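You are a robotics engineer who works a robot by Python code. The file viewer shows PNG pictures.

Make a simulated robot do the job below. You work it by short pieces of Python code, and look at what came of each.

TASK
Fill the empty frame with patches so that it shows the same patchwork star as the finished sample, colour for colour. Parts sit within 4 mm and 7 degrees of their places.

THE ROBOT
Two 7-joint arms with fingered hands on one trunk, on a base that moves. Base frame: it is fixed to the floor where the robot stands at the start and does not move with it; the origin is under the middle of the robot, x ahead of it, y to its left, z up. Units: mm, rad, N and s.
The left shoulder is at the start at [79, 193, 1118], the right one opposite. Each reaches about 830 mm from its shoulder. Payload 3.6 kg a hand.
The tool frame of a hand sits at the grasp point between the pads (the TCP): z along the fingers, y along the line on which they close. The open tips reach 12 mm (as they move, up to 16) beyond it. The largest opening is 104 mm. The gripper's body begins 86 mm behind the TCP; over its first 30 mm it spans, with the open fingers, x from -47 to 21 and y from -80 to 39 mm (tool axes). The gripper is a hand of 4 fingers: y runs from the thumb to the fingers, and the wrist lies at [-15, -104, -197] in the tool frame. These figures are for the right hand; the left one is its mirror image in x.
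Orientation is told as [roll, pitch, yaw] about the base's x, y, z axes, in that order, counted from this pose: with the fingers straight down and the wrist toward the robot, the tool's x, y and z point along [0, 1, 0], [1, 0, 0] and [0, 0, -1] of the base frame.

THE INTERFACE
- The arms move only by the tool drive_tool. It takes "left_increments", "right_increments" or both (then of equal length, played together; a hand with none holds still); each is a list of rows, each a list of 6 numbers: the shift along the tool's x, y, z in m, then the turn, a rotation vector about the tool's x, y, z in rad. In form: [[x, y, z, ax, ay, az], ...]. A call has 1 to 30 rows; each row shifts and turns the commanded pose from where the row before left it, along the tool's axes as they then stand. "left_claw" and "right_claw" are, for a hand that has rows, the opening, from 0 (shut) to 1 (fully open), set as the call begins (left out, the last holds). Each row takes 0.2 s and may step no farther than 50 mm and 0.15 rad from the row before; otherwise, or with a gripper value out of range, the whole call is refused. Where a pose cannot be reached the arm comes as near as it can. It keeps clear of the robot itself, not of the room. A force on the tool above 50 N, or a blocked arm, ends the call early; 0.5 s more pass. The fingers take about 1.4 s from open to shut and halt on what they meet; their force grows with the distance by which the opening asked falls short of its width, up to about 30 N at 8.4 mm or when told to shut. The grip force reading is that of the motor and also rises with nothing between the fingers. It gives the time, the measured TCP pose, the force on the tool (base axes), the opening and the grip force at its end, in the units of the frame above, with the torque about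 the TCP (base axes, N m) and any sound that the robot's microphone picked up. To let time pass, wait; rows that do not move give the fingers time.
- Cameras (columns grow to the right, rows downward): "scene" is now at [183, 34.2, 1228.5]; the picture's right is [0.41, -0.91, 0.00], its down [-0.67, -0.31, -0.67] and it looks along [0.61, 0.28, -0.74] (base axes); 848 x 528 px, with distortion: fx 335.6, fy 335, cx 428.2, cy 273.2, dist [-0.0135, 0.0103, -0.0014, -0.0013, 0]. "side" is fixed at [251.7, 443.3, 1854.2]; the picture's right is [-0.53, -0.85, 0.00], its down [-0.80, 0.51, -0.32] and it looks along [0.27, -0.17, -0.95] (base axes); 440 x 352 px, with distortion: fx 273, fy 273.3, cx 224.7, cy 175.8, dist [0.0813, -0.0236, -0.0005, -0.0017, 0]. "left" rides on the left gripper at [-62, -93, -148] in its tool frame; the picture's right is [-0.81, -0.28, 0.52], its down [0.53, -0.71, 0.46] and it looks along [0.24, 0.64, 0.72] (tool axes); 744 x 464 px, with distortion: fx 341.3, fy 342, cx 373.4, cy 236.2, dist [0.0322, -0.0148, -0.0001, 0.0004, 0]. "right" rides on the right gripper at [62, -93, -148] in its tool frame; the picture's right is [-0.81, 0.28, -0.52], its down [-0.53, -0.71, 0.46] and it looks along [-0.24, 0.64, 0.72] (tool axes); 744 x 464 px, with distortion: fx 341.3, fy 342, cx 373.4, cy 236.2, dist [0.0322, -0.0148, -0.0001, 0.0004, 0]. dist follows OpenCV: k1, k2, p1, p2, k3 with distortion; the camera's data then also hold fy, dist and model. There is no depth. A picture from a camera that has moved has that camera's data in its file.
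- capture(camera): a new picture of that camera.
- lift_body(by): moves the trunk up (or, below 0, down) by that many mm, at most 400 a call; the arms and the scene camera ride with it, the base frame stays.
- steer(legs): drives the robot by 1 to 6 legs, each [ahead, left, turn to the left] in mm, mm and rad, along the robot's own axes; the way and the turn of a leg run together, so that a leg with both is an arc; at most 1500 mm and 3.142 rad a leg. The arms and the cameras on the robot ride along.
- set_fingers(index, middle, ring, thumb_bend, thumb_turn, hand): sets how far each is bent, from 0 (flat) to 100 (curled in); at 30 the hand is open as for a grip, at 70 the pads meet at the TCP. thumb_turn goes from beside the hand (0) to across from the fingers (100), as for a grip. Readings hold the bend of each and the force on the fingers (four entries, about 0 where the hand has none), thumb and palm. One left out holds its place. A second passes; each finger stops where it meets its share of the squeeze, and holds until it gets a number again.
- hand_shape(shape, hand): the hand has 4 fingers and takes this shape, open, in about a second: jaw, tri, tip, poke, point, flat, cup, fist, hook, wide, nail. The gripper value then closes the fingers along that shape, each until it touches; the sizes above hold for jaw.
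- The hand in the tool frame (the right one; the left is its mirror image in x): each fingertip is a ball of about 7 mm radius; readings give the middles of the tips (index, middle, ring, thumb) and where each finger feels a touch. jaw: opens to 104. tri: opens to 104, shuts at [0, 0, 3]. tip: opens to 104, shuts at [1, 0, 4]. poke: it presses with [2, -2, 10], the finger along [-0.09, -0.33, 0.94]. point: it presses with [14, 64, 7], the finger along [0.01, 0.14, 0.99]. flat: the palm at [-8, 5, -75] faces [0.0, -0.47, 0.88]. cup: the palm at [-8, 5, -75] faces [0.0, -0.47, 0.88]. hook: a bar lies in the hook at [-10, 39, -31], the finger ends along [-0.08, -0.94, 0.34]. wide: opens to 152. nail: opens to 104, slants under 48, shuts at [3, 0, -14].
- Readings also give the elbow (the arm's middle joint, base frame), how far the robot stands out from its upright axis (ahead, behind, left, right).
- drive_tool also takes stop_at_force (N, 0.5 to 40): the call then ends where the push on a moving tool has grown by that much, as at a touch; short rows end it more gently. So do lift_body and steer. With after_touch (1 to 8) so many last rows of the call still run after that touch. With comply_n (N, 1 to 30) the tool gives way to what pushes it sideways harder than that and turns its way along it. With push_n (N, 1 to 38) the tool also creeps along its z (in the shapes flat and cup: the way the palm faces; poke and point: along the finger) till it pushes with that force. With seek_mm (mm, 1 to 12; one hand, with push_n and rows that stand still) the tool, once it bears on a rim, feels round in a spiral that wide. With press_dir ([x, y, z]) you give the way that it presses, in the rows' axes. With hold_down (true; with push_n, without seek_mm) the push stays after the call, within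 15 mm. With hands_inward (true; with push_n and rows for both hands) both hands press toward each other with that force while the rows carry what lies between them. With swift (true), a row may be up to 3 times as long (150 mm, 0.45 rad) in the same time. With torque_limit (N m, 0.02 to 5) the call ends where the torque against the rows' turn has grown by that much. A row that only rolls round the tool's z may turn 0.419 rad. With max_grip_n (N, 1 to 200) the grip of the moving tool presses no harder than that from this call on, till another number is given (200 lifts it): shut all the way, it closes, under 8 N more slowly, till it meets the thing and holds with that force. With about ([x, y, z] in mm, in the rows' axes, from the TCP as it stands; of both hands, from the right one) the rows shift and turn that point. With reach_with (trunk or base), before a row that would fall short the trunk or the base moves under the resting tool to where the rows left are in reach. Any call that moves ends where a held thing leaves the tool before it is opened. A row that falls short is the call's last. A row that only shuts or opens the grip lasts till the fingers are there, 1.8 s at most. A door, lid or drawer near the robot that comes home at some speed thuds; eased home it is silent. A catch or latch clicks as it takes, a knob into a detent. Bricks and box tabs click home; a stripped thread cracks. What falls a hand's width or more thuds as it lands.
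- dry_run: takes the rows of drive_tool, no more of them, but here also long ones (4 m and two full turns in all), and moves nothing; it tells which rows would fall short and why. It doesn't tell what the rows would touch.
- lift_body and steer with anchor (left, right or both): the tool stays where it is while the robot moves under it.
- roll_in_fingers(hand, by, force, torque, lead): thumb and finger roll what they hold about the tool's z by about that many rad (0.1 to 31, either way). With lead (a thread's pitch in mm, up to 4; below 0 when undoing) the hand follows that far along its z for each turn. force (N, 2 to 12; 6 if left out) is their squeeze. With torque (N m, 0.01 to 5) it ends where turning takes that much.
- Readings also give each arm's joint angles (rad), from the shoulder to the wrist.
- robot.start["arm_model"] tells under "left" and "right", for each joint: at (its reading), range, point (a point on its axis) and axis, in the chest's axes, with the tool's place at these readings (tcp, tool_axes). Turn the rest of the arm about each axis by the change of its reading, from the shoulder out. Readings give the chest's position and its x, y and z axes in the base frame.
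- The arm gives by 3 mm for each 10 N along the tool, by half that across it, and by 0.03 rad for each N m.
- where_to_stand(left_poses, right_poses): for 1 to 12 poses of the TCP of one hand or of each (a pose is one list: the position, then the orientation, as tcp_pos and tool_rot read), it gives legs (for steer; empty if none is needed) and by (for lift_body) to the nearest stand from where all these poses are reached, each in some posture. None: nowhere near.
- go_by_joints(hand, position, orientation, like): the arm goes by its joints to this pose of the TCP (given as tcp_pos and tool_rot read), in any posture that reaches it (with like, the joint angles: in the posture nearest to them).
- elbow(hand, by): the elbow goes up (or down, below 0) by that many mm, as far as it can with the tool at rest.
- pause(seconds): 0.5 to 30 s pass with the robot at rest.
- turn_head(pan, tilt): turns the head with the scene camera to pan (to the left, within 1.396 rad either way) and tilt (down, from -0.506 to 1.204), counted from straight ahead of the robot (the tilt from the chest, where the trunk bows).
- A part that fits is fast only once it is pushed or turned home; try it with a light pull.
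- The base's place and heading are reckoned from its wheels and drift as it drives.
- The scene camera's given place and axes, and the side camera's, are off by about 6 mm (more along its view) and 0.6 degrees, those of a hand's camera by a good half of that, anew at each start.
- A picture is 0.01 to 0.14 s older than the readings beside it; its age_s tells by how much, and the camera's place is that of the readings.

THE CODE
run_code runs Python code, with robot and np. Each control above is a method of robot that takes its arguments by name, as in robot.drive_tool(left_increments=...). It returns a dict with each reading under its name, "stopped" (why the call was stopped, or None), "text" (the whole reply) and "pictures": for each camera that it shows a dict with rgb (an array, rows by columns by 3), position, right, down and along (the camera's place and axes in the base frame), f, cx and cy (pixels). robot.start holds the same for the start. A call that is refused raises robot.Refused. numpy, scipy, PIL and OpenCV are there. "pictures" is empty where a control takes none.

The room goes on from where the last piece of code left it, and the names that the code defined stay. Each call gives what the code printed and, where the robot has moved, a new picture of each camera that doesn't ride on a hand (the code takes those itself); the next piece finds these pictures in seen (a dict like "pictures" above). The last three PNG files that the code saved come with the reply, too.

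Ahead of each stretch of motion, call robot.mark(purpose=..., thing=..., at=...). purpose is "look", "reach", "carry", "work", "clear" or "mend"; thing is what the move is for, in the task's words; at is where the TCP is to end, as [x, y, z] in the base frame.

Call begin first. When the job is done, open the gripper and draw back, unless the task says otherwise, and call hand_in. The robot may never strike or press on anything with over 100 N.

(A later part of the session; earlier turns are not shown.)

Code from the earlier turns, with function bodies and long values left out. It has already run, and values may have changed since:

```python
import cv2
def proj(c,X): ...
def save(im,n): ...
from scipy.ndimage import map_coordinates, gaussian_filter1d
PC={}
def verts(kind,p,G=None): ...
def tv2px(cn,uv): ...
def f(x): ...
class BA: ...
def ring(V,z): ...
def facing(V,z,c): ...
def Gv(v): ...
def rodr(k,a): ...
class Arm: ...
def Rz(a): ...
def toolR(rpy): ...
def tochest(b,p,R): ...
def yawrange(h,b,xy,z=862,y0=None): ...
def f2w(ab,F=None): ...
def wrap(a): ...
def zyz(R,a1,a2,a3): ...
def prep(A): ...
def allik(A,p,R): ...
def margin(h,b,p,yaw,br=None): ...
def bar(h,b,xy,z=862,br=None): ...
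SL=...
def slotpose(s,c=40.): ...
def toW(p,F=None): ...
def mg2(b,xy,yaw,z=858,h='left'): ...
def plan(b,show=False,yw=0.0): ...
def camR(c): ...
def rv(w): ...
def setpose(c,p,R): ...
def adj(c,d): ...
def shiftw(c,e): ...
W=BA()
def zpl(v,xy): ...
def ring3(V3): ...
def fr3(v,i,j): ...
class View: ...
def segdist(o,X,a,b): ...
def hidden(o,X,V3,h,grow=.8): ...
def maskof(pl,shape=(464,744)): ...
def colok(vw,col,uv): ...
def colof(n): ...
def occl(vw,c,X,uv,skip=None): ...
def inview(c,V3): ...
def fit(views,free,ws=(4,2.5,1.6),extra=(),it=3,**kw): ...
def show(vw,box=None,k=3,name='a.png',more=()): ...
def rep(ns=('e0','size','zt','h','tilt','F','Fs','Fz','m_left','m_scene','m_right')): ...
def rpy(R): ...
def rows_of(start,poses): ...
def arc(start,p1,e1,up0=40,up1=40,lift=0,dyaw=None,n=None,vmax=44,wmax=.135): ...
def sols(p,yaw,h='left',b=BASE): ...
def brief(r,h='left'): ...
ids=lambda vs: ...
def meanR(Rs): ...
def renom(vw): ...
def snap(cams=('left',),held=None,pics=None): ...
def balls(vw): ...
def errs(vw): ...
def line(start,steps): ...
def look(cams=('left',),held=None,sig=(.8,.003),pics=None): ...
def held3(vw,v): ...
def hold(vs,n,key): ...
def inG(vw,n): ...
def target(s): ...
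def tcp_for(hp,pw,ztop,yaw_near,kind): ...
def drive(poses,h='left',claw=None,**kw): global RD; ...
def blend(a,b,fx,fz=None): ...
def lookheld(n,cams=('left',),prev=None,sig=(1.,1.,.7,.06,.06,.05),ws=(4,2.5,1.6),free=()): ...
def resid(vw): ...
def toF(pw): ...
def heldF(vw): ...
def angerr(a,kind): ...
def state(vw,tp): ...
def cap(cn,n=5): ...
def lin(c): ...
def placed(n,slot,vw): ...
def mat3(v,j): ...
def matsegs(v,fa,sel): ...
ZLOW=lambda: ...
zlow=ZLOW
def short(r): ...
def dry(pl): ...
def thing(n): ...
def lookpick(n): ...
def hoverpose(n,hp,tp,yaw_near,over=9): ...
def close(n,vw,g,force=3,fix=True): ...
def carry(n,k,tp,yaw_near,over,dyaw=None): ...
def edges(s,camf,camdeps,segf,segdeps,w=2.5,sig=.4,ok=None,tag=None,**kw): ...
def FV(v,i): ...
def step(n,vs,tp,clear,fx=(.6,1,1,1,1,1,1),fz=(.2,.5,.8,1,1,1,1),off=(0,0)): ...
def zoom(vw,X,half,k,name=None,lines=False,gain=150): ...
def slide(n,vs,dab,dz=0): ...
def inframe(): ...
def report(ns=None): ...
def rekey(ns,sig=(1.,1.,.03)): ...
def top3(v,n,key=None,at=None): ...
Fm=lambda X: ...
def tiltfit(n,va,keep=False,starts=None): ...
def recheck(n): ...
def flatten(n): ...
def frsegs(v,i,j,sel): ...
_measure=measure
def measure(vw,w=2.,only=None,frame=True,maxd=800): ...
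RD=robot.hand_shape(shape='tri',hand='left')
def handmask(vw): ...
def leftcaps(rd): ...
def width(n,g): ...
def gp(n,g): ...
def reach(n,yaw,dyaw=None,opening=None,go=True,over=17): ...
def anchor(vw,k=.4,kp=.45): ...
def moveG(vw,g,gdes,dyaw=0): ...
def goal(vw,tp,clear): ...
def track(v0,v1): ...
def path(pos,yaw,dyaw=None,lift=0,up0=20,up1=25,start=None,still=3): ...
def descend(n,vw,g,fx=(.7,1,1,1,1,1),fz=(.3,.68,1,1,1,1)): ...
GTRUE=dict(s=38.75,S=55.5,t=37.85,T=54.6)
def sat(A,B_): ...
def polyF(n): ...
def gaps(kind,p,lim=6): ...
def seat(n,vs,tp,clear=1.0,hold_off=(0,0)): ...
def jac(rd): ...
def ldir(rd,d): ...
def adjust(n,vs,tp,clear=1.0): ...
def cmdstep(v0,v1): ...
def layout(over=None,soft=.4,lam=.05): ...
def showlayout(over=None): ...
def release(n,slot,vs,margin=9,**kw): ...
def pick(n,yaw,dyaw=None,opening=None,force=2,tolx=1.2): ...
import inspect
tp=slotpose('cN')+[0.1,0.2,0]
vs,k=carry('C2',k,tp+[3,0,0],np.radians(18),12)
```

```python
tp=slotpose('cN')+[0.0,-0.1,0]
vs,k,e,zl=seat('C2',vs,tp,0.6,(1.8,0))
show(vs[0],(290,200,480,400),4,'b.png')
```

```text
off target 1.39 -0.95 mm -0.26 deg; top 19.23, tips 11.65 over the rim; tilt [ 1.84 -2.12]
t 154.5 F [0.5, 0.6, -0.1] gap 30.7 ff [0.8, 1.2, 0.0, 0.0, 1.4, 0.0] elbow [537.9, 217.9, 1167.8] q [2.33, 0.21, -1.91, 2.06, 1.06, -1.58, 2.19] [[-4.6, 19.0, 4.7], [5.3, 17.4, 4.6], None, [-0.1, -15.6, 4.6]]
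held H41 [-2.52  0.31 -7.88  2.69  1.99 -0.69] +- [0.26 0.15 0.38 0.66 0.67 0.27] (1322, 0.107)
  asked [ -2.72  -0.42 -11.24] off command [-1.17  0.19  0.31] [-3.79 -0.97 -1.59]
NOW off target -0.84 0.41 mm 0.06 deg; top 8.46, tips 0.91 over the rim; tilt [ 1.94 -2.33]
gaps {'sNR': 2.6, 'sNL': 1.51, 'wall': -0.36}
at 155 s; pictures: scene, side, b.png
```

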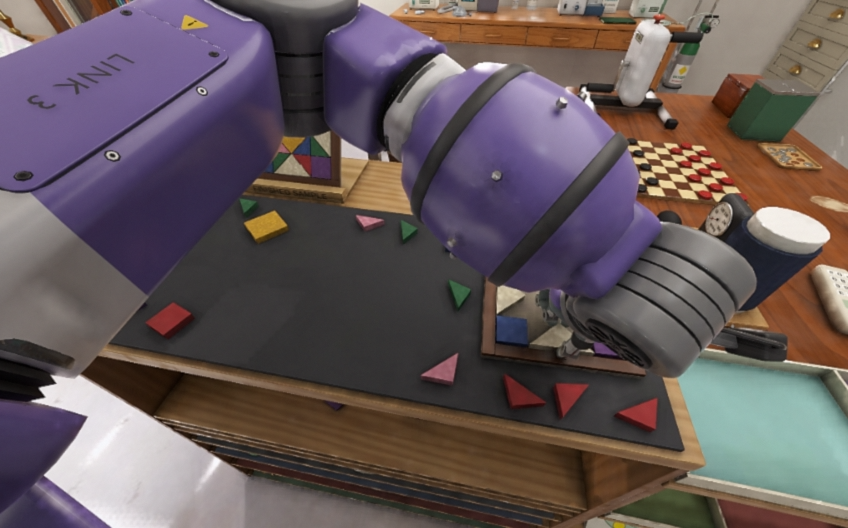

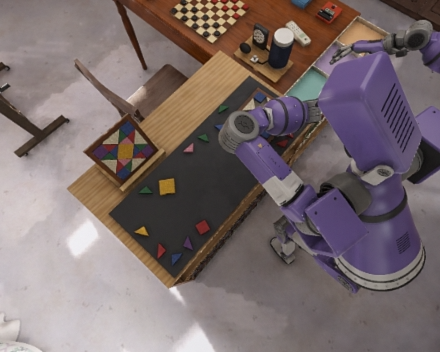

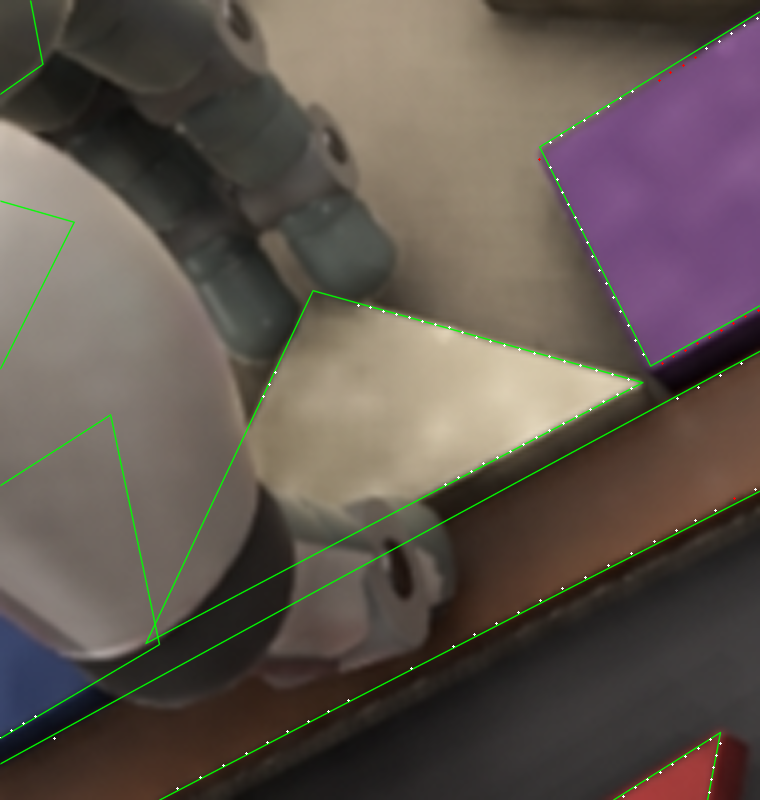

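```python
vs,k,e=slide('C2',vs,(0.9,-0.25),-0.2);anchor(vs[0],.3,.35)
gs=gaps('T',heldF(vs[0])[0]);print(gs)
if gs['wall']>-0.1 and gs['wall']<1.6: va=release('C2','cN',vs)
```

```text
t 155.6 F [-0.2, 0.7, -0.1] gap 30.7 ff [0.8, 1.1, 0.0, 0.1, 1.6, 0.0] elbow [537.9, 217.9, 1167.8] q [2.33, 0.22, -1.91, 2.06, 1.06, -1.57, 2.18] [[-4.4, 18.4, 5.2], [5.4, 18.7, 4.9], None, [-0.7, -15.4, 5.1]]
held H42 [-2.53  0.42 -7.95  2.5   1.99 -1.22] +- [0.26 0.15 0.39 0.69 0.69 0.27] (1343, 0.111)
  asked [ 0.93  0.05 -0.2 ] off command [-0.64  0.54  0.36] [-2.47 -0.41 -0.91]
NOW off target 0.18 0.68 mm -0.47 deg; top 8.38, tips 0.90 over the rim; tilt [ 1.95 -2.12]
{'sNR': 2.41, 'sNL': 0.59, 'wall': 0.37}
t 157.8 F [0.8, 1.0, -0.8] gap 41.4 ff [0.0, 0.0, 0.0, 0.0, 0.0, 0.1] elbow [532.9, 226.4, 1178.0] q [2.36, 0.23, -1.86, 2.07, 1.11, -1.6, 2.15]
(1472, 0.085)
drop moved it [-0.28  0.16] hand axes [-0.28  0.16] 0.1 deg sd [0.05 0.07 0.13]
Ps2 sNR off 0.66 1.43 mm 0.2 deg | Bs1 sNL off -0.38 0.19 mm 0.4 deg | C2 cN off -0.10 0.74 mm -0.4 deg | 
C2 score 86/93 raised 0.16 +-0.28 tilt [0.3  0.28] +- [0.44 0.42]
at 158 s; pictures: scene, side, a.png
```

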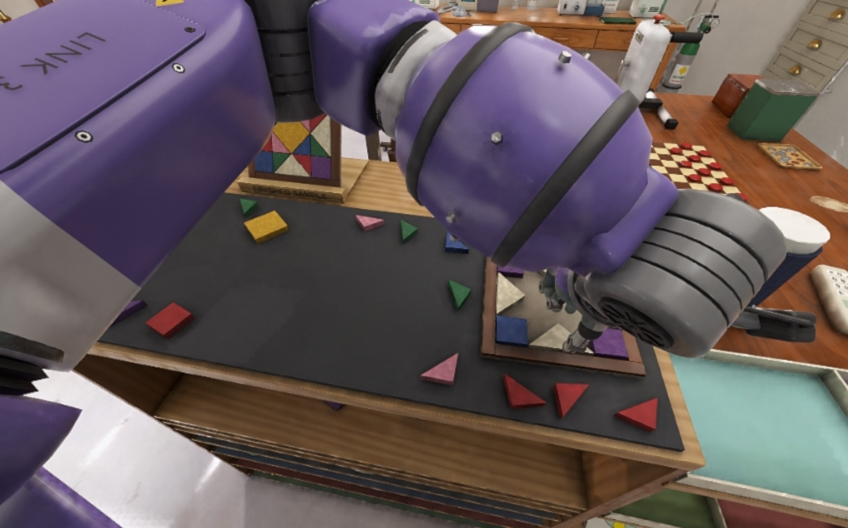

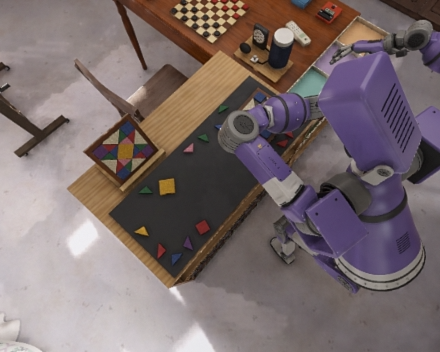

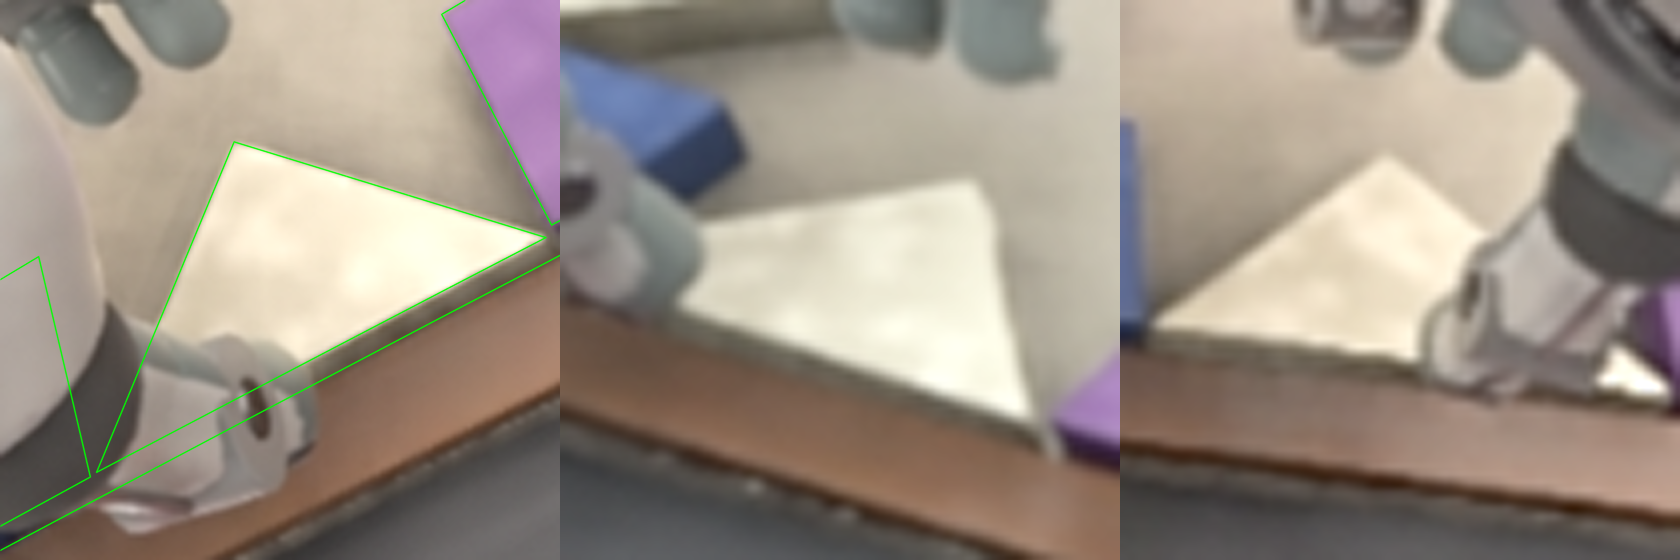

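```python
for s in SL: print(s,SL[s],slotpose(s))
vs,k=pick('G1',np.radians(-33))
```

```text
sFL ('P', 's', [(2, 2), (1, 2), (1, 1), (2, 1)]) [60. 60.  0.]
sFR ('B', 's', [(2, -1), (1, -1), (1, -2), (2, -2)]) [ 60. -60.   0.]
sNL ('B', 's', [(-1, 2), (-2, 2), (-2, 1), (-1, 1)]) [-60.  60.   0.]
sNR ('P', 's', [(-1, -1), (-2, -1), (-2, -2), (-1, -2)]) [-60. -60.   0.]
cF ('C', 'T', [(1, 0), (2, 1), (2, -1)]) [66.67  0.    3.14]
cN ('C', 'T', [(-1, 0), (-2, 1), (-2, -1)]) [-66.67   0.     0.  ]
cL ('C', 'T', [(0, 1), (1, 2), (-1, 2)]) [ 0.   66.67 -1.57]
cR ('C', 'T', [(0, -1), (1, -2), (-1, -2)]) [  0.   -66.67   1.57]
rF ('R', 't', [(1, 1), (2, 1), (1, 0)]) [53.33 26.67  2.36]
gF ('G', 't', [(1, -1), (2, -1), (1, 0)]) [ 53.33 -26.67  -2.36]
gL ('G', 't', [(1, 1), (1, 2), (0, 1)]) [26.67 53.33 -0.79]
rL ('R', 't', [(-1, 1), (-1, 2), (0, 1)]) [-26.67  53.33  -2.36]
rR ('R', 't', [(1, -1), (1, -2), (0, -1)]) [ 26.67 -53.33   0.79]
gR ('G', 't', [(-1, -1), (-1, -2), (0, -1)]) [-26.67 -53.33   2.36]
gN ('G', 't', [(-1, 1), (-2, 1), (-1, 0)]) [-53.33  26.67   0.79]
rN ('R', 't', [(-1, -1), (-2, -1), (-1, 0)]) [-53.33 -26.67  -0.79]
iFL ('B', 't', [(1, 1), (1, 0), (0, 1)]) [26.67 26.67  0.79]
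iFR ('K', 't', [(1, -1), (1, 0), (0, -1)]) [ 26.67 -26.67  -0.79]
iNL ('K', 't', [(-1, 1), (-1, 0), (0, 1)]) [-26.67  26.67   2.36]
iNR ('B', 't', [(-1, -1), (-1, 0), (0, -1)]) [-26.67 -26.67  -2.36]
mid ('Y', 'S', [(1, 0), (0, 1), (-1, 0), (0, -1)]) [0.   0.   0.79]
21 every row is in reach
t 162.1 F [-0.1, 0.1, -0.2] gap 34.0 ff [0.0, 0.1, 0.1, 0.0, 0.0, 0.0] elbow [331.9, 462.5, 1123.8] q [2.29, 1.3, -1.99, 0.91, 2.38, -1.12, -1.24] [[-9.2, 24.1, 4.2], [9.2, 24.1, 4.0], [25.0, -6.9, -54.5], [-0.2, -24.3, 3.3]]
G1 in hand axes [  1.89  -0.66 -27.68] turn -0.7 (201, 0.082) sd [0.09 0.16 0.22]
true-cmd [-2.07  2.51  3.89] [4.54 2.12 5.46] | true-read [ 0.22 -0.26  1.62] [ 2.54 -0.88  0.59] | true-cam [-0.8   0.5   0.33] [4.57 1.23 1.28]
t 163.4 F [-0.6, -0.2, -0.3] gap 34.0 ff [0.0, 0.1, 0.0, 0.0, 0.0, 0.0] elbow [332.1, 462.6, 1118.2] q [2.23, 1.29, -1.98, 0.9, 2.41, -1.08, -1.27]
G1 in hand axes [ 0.02  0.78 -9.34] turn -0.7 (185, 0.07) sd [0.12 0.16 0.2 ]
  asked [  0.83  -0.76 -18.75] off command [-1.12  0.1   2.53] [1.95 1.57 2.08]
  miss [ 1.    0.58 -2.54]
t 164.3 F [0.6, -0.6, -0.5] gap 34.0 ff [0.1, 0.0, 0.1, 0.0, 0.0, 0.0] elbow [331.6, 462.5, 1119.2] q [2.22, 1.29, -1.98, 0.9, 2.42, -1.08, -1.27]
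G1 in hand axes [ 0.12  0.82 -7.41] turn -0.8 (184, 0.074) sd [0.12 0.16 0.2 ]
  asked [ 0.54  0.05 -1.14] off command [-1.25  0.11  0.61] [0.59 1.55 1.28]
  miss [ 1.1   0.62 -0.61]
t 165.6 F [0.1, 0.0, 0.9] gap 15.8 ff [1.0, 1.4, 0.0, 0.0, 2.5, 0.0] elbow [331.6, 462.5, 1119.2] q [2.22, 1.29, -1.98, 0.9, 2.42, -1.08, -1.27] [[-9.2, 15.4, 4.5], [9.0, 15.9, 4.8], [24.6, -6.2, -58.5], [-0.4, -17.5, 2.9]] [[-4.9, 10.8, 3.8], [4.8, 11.7, 4.2], None, [-0.3, -10.4, 2.7]]
held H43 [-1.09  0.59 -7.39  0.15 -0.06 -0.77] +- [0.21 0.14 0.24 0.42 0.44 0.49] (164, 0.057)
at 166 s; pictures: scene, side, b.png
```

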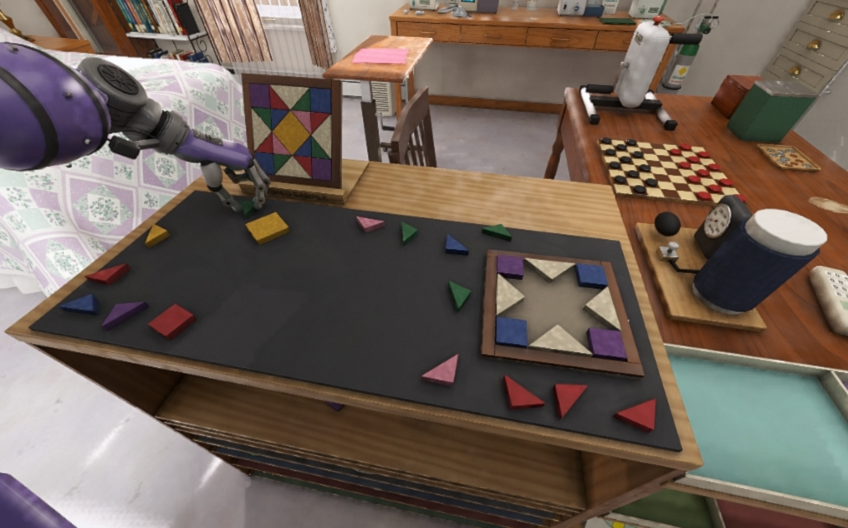

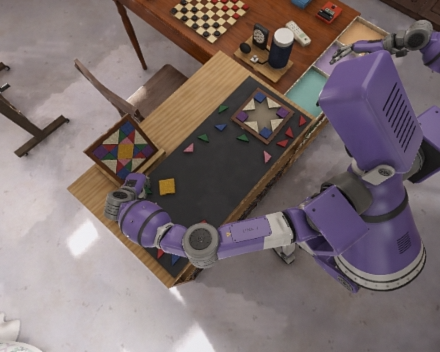

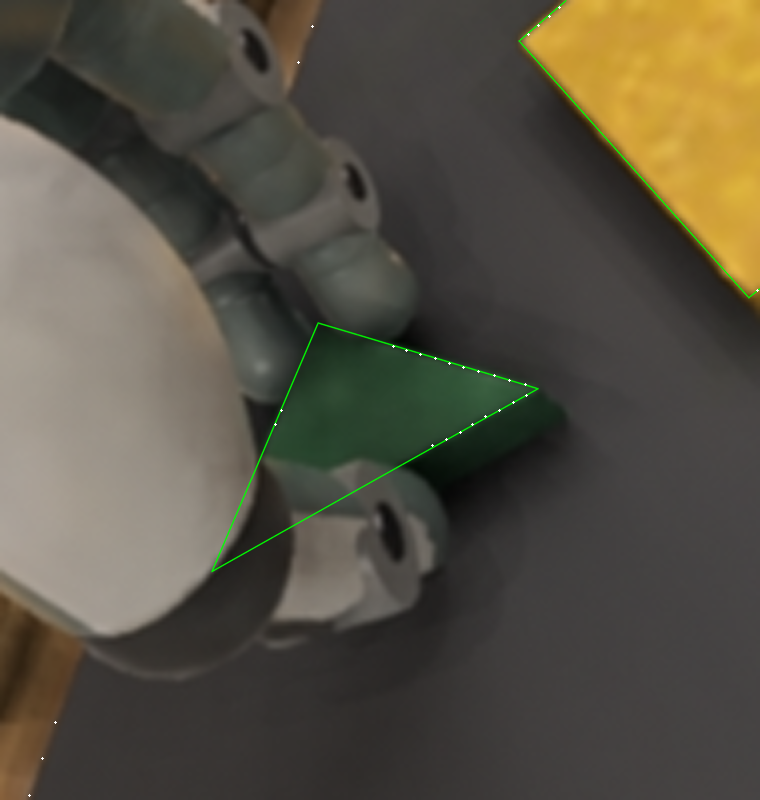

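```python
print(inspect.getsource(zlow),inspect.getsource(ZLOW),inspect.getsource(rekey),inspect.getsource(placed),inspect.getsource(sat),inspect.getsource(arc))
print(zlow(),ZLOW())
def paxes(s):
    "outward (to the wall) and sideways (away from the corner square) of a star point"
    V=np.array(SL[s][2],float);return V[1]-V[0],V[2]-V[0]
def pnames(s):
    u,w=paxes(s);V=np.array(SL[s][2],float)
    sq='s'+('F' if V[0,0]>0 else 'N')+('L' if V[0,1]>0 else 'R');cr='c'+s[1]
    return sq,cr
def ptarget(s,g=1.0,omin=0.2,wall=0.9):
    u,w=paxes(s);sq,cr=pnames(s);best=None
    for o in np.arange(omin,1.5,.1):
        for l in np.arange(-1.5,1.55,.1):
            p=slotpose(s)+np.r_[u*o+w*l,0];G=gaps('t',p)
            c=(G[sq]-g)**2+(G[cr]-g)**2+4*min(0,G['wall']-wall)**2+4*sum(min(0,x-1.2)**2 for m,x in G.items() if m[0] in 'rg')
            if best is None or c<best[0]: best=(c,p,o,l,G)
    print(s,'out %.1f side %.1f'%best[2:4],best[4]);return best[1]
for s in ['gN','gR','gL','gF','rF','rN','rR','rL']: ptarget(s)
```

```text
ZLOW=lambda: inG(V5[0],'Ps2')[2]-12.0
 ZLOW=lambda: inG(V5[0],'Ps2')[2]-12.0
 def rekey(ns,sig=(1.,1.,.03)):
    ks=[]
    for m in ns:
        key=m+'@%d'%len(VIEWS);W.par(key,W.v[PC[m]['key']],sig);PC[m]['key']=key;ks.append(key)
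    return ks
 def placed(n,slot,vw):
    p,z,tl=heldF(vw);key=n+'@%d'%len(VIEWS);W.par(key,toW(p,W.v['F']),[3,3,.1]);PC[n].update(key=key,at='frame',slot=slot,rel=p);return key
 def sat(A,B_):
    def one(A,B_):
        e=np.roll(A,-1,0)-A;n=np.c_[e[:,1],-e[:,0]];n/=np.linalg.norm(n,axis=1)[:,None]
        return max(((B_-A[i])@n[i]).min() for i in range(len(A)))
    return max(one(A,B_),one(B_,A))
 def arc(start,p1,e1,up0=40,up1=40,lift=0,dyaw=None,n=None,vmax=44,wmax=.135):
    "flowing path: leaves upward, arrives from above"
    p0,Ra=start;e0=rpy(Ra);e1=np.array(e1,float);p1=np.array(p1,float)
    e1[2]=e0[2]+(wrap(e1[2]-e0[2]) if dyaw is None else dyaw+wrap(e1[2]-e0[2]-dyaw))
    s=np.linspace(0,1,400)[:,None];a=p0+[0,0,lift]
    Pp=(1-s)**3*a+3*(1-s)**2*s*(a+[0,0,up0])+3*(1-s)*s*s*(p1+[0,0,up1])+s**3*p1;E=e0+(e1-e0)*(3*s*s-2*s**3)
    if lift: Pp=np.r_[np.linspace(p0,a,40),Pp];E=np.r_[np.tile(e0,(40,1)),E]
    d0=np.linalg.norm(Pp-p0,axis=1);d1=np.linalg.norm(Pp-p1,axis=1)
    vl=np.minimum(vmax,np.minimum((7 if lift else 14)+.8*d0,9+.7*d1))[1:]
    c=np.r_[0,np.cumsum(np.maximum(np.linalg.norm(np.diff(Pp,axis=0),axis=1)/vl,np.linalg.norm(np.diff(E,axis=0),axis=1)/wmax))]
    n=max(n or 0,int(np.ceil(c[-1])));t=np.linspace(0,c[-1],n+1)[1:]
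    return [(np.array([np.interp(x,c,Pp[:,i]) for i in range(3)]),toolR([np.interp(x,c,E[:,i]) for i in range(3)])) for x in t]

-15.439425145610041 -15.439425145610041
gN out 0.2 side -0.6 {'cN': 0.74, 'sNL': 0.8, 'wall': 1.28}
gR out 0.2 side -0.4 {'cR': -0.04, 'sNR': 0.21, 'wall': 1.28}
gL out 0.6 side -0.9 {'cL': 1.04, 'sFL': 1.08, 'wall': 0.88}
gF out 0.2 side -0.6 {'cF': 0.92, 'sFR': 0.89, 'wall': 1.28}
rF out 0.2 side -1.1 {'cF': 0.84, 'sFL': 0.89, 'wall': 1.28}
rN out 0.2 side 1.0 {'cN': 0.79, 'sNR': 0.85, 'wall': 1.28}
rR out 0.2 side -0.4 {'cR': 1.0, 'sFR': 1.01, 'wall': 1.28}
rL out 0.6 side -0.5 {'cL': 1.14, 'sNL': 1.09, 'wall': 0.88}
at 166 s; pictures: none, as the robot has not moved
```

```python
def pcarry(n,k,slot,yaw,dyaw=None,over=14):
    global tp,HO
    tp=ptarget(slot);u,w=paxes(slot);HO=-4.0*u+1.6*w
    vs,k=carry(n,k,tp+np.r_[HO,0],np.radians(yaw),over,dyaw)
    if vs: state(vs[0],tp);anchor(vs[0]);show(vs[0],(290,200,480,400),4,'b.png')
    return vs,k
vs,k=pcarry('G1',k,'gN',63)
```

```text
gN out 0.2 side -0.6 {'cN': 0.74, 'sNL': 0.8, 'wall': 1.28}
21 every row is in reach
t 170.0 F [-0.8, 0.4, -0.3] gap 13.3 ff [1.6, 1.5, 0.0, 0.0, 2.5, 0.0] elbow [544.1, 175.9, 1179.6] q [2.35, 0.08, -1.93, 1.77, 1.47, -1.78, 2.7] [[-4.4, 9.8, 3.7], [5.2, 11.0, 4.3], None, [-1.6, -12.7, 4.2]]
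held H44 [-2.02 -0.12 -7.72 -1.16 -3.67  0.23] +- [0.23 0.12 0.23 0.59 0.88 0.59] (1927, 0.107)
off target 4.61 -3.98 mm 0.98 deg; top 19.32, tips 11.60 over the rim; tilt [-3.19 -1.8 ]
at 170 s; pictures: scene, side, b.png
```

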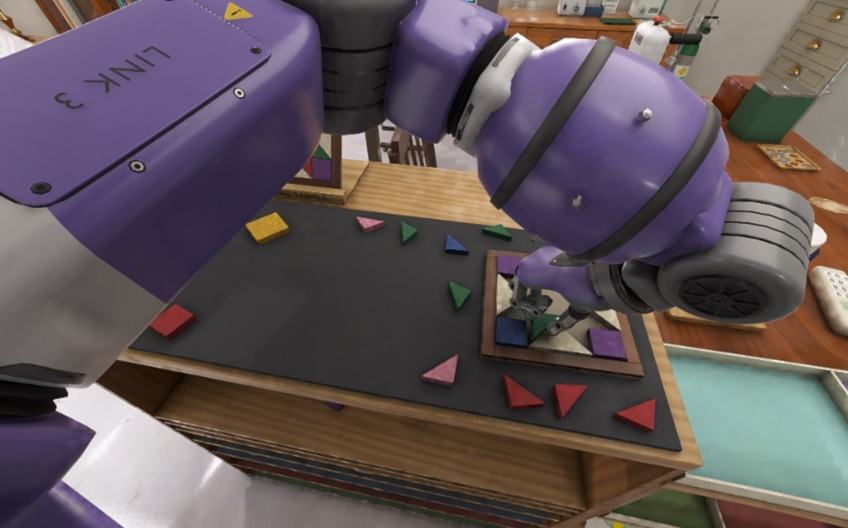

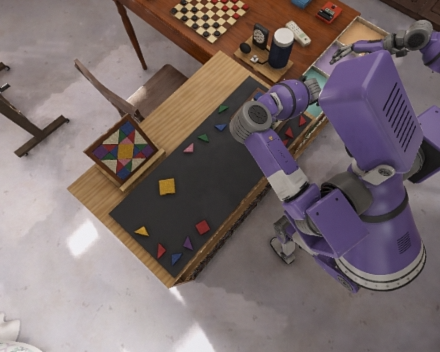

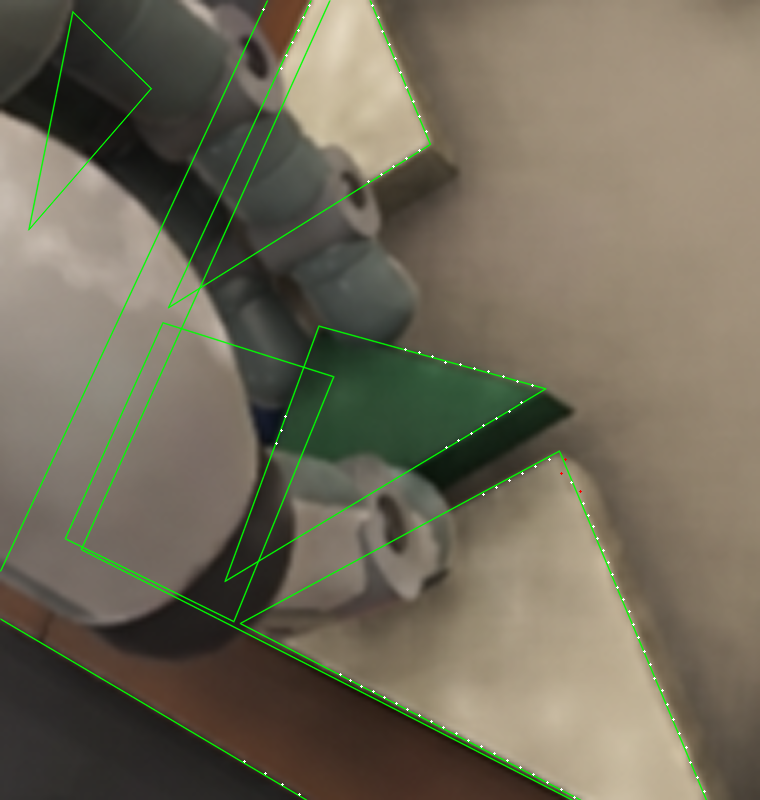

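```python
print(RD['left_fingertips'])
vs,k,e,zl=seat('G1',vs,tp,7.0,HO*0.9)
print(RD['left_fingertips']);print(Fm(held3(vs[0],W.v)))
show(vs[0],(290,200,480,400),4,'b.png')
```

```text
[[-9.2, 14.3, 3.4], [8.4, 15.1, 4.0], [24.9, -5.8, -59.2], [-1.1, -18.1, 4.2]]
off target 4.61 -3.98 mm 0.98 deg; top 19.32, tips 11.60 over the rim; tilt [-3.19 -1.8 ]
t 171.3 F [-0.5, -0.3, -1.0] gap 13.3 ff [1.7, 1.6, 0.1, 0.0, 2.5, 0.0] elbow [542.8, 184.4, 1180.2] q [2.35, 0.09, -1.94, 1.8, 1.46, -1.78, 2.72] [[-5.1, 10.5, 3.9], [4.7, 10.8, 3.9], None, [-1.5, -12.1, 5.1]]
held H45 [-1.98 -0.19 -7.71 -1.24 -4.57  0.26] +- [0.23 0.12 0.23 0.61 0.91 0.58] (1990, 0.106)
  asked [-4.99  1.79 -5.92] off command [-0.06  0.45 -0.38] [ 1.65  1.77 -0.55]
NOW off target 0.15 0.42 mm 0.04 deg; top 14.36, tips 6.62 over the rim; tilt [-3.9  -2.33]
gaps {'cN': 1.13, 'sNL': 0.39, 'wall': 1.43}
[[-9.2, 14.3, 3.4], [8.4, 15.1, 4.0], [24.9, -5.8, -59.2], [-1.1, -18.1, 4.2]]
[[-40.86  40.23  15.74]
 [-78.47  40.28  13.15]
 [-40.81   2.56  14.18]]
at 171 s; pictures: scene, side, b.png
```

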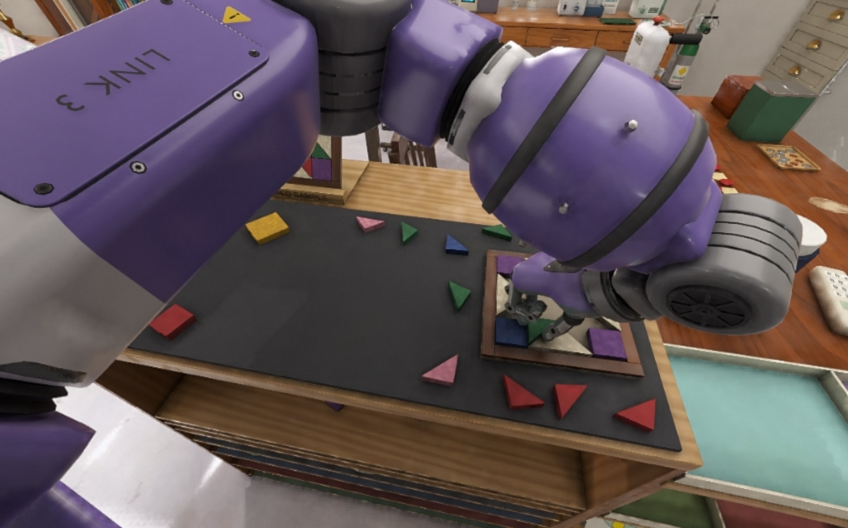

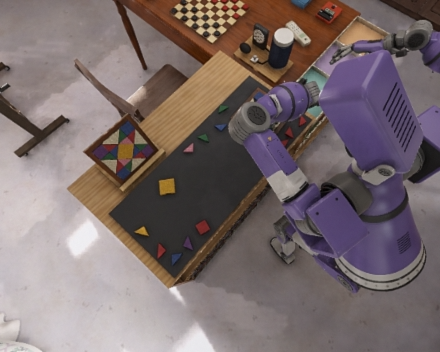

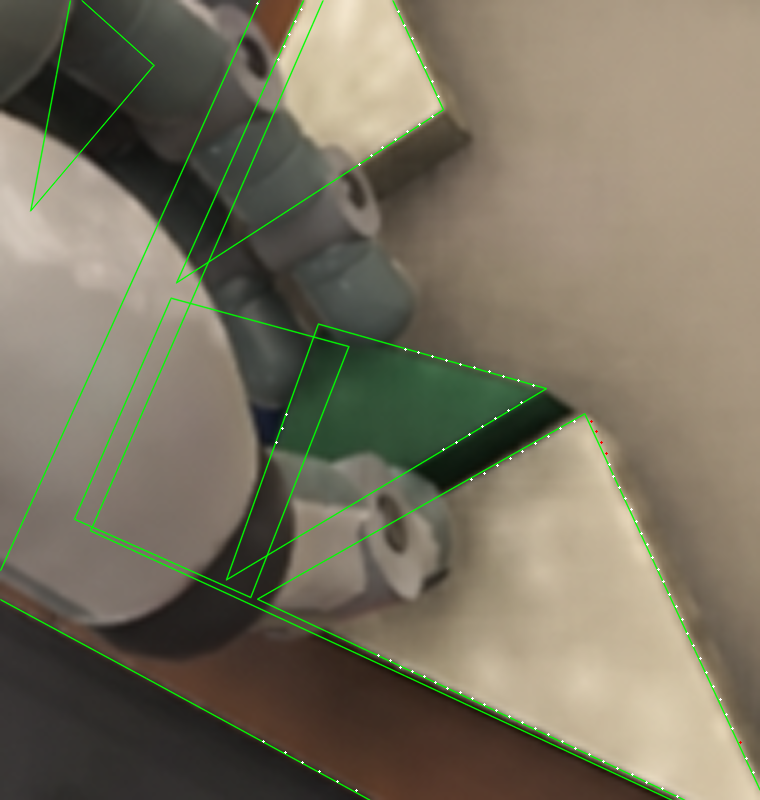

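```python
va=release('G1','gN',vs)
```

```text
t 173.8 F [0.0, -0.1, 0.4] gap 29.4 ff [0.0, 0.1, 0.0, 0.0, 0.0, 0.1] elbow [539.7, 185.4, 1191.1] q [2.38, 0.1, -1.9, 1.81, 1.49, -1.81, 2.69]
(2018, 0.096)
drop moved it [ 0.79 -2.94] hand axes [-1.51 -2.64] -0.4 deg sd [0.09 0.11 0.27]
C2 cN off -0.07 0.53 mm -0.4 deg | Bs1 sNL off -0.60 0.91 mm 0.1 deg | G1 gN off 0.74 -1.92 mm -0.4 deg | 
G1 score 53/72 raised -1.15 +-0.19 tilt [-2.17 -1.95] +- [0.53 0.74]
at 174 s; pictures: scene, side, a.png
```

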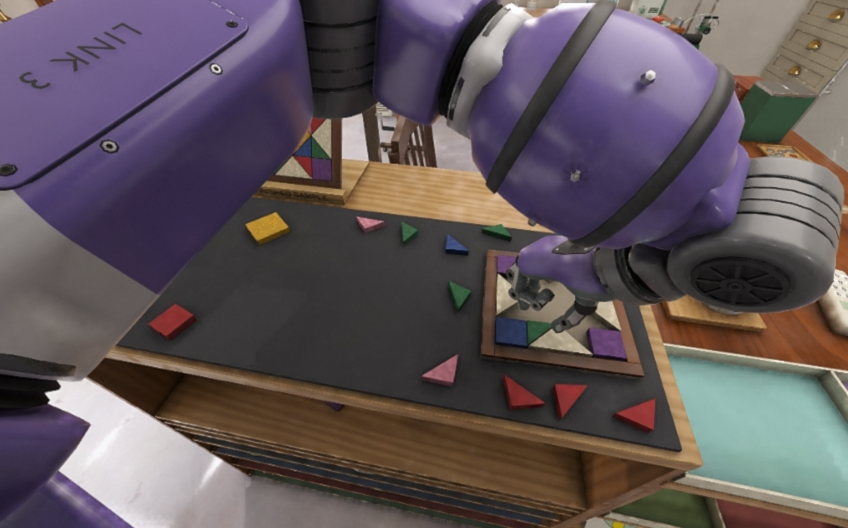

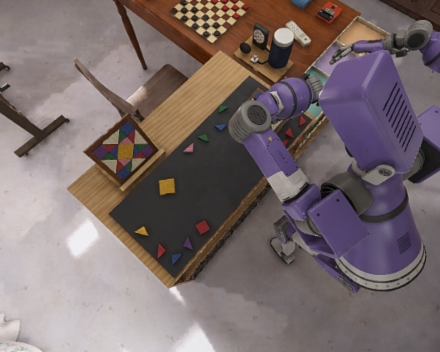

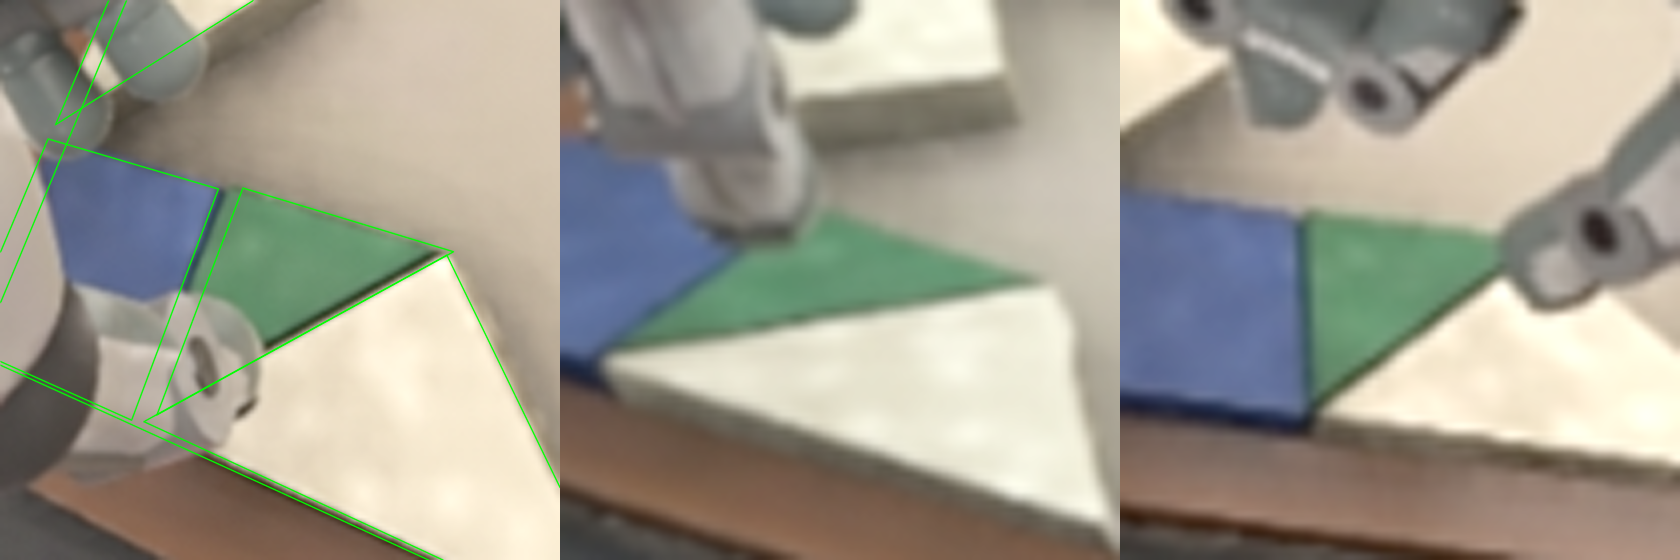

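```python
def edge_meas(c,A,B,w=3.,step=2.,margin=2.5,img=None,minstr=4,inside=None):
    img=c['f32'] if 'f32' in c else c.setdefault('f32',c['rgb'].astype(np.float32))
    a,b=proj(c,[A,B]);L=np.linalg.norm(b-a)
    if L<2*margin+1 or L>900: return []
    n=max(1,int((L-2*margin)/step)+1)
    ts=np.linspace(margin/L,1-margin/L,n) if n>1 else np.array([.5])
    X=A+(B-A)*ts[:,None];uv=proj(c,X);tg=proj(c,X+(B-A)*1e-3)-uv;tg/=np.linalg.norm(tg,axis=1)[:,None]
    nr=np.c_[-tg[:,1],tg[:,0]]
    ss=np.arange(-w-1.5,w+1.51,.25)
    pts=uv[:,None,None,:]+nr[:,None,None,:]*ss[None,:,None,None]+tg[:,None,None,:]*np.array([-.8,0,.8])[None,None,:,None]
    Hh,Ww=img.shape[:2]
    pr=cv2.remap(img,pts[...,0].reshape(n,-1).astype(np.float32),pts[...,1].reshape(n,-1).astype(np.float32),cv2.INTER_CUBIC).reshape(n,len(ss),3,3).mean(2)
    g=np.linalg.norm(gaussian_filter1d(pr,2.0,axis=1,order=1,mode='nearest'),axis=2)*4
    out=[];sg=None
    if inside is not None: sg=np.sign((proj(c,[inside])[0]-uv[0])@nr[0])
    for i in range(n):
        if not(3<uv[i,0]<Ww-4 and 3<uv[i,1]<Hh-4): continue
        gi=g[i];pk=[j for j in range(1,len(ss)-1) if gi[j]>=gi[j-1] and gi[j]>gi[j+1] and abs(ss[j])<=w and gi[j]>minstr]
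        if not pk: continue
        j=max(pk,key=lambda j:gi[j]*np.exp(-.5*(ss[j]/(w*.6))**2))
        if sg is not None:
            # a seam: a darkening edge lies just inside of a brightening one
            lum=pr[i].sum(1);d=np.gradient(gaussian_filter1d(lum,2.0,mode='nearest'))*4*(-sg)
            if d[j]>0:
                k0=int(np.clip(j+sg*2,0,len(ss)-1));k1=int(np.clip(j+sg*16,0,len(ss)-1));seg=np.arange(min(k0,k1),max(k0,k1)+1)
                jm=seg[np.argmin(d[seg])]
                if -d[jm]>.09*lum[k1] and jm not in (seg[0],seg[-1]):
                    dj=.5*(d[jm-1]-d[jm+1])/(d[jm-1]-2*d[jm]+d[jm+1]+1e-9)
                    out.append((ts[i],uv[i]+nr[i]*(ss[jm]+dj*.25-sg*.25),nr[i],gi[jm]));continue
        dj=.5*(gi[j-1]-gi[j+1])/(gi[j-1]-2*gi[j]+gi[j+1]-1e-9)
        out.append((ts[i],uv[i]+nr[i]*(ss[j]+dj*.25),nr[i],gi[j]))
    return out
src=inspect.getsource(_measure).replace('def measure','def _measure').replace("minstr=.8,ok=mk(colof(n)","minstr=.8,inside=(m if vw.state[n][1]=='frame' else None),ok=mk(colof(n)")
exec(src,globals());SRC_measure=src
n='G1';key=PC[n]['key'];W.v[key][:]=W.pr[key][0]
print(fit(va,ids(va)+[key,PC['C2']['key'],PC['Bs1']['key']],ws=(3,2.5,1.6)));report()
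tiltfit(n,va)
X=top3(W.v,n).mean(0);u=proj(va[0].cam(W.v),X)[0].astype(int)
show(va[0],(u[0]-70,u[1]-60,u[0]+70,u[1]+70),7,'b.png')
save(np.hstack([zoom(va[1],X,40,9,gain=210,lines=True),zoom(va[2],X,40,9,gain=170,lines=True)]),'a.png')
```

```text
(2000, 0.095)
C1 cF off -1.03 0.30 mm 0.0 deg | C2 cN off -0.07 0.54 mm -0.4 deg | C3 cR off -1.08 0.15 mm 1.5 deg | C4 cL off 0.17 0.08 mm -0.4 deg | G1 gN off 0.61 0.63 mm 0.1 deg | Ps1 sFL off 0.68 0.68 mm 0.1 deg | Ps2 sNR off 0.66 1.43 mm 0.2 deg | Bs1 sNL off -0.62 0.92 mm 0.1 deg | Bs2 sFR off 0.13 -0.22 mm 0.2 deg | 
G1 score 46/69 raised 1.93 +-0.19 tilt [3.74 1.92] +- [0.48 0.57]
at 174 s; pictures: b.png, a.png
```

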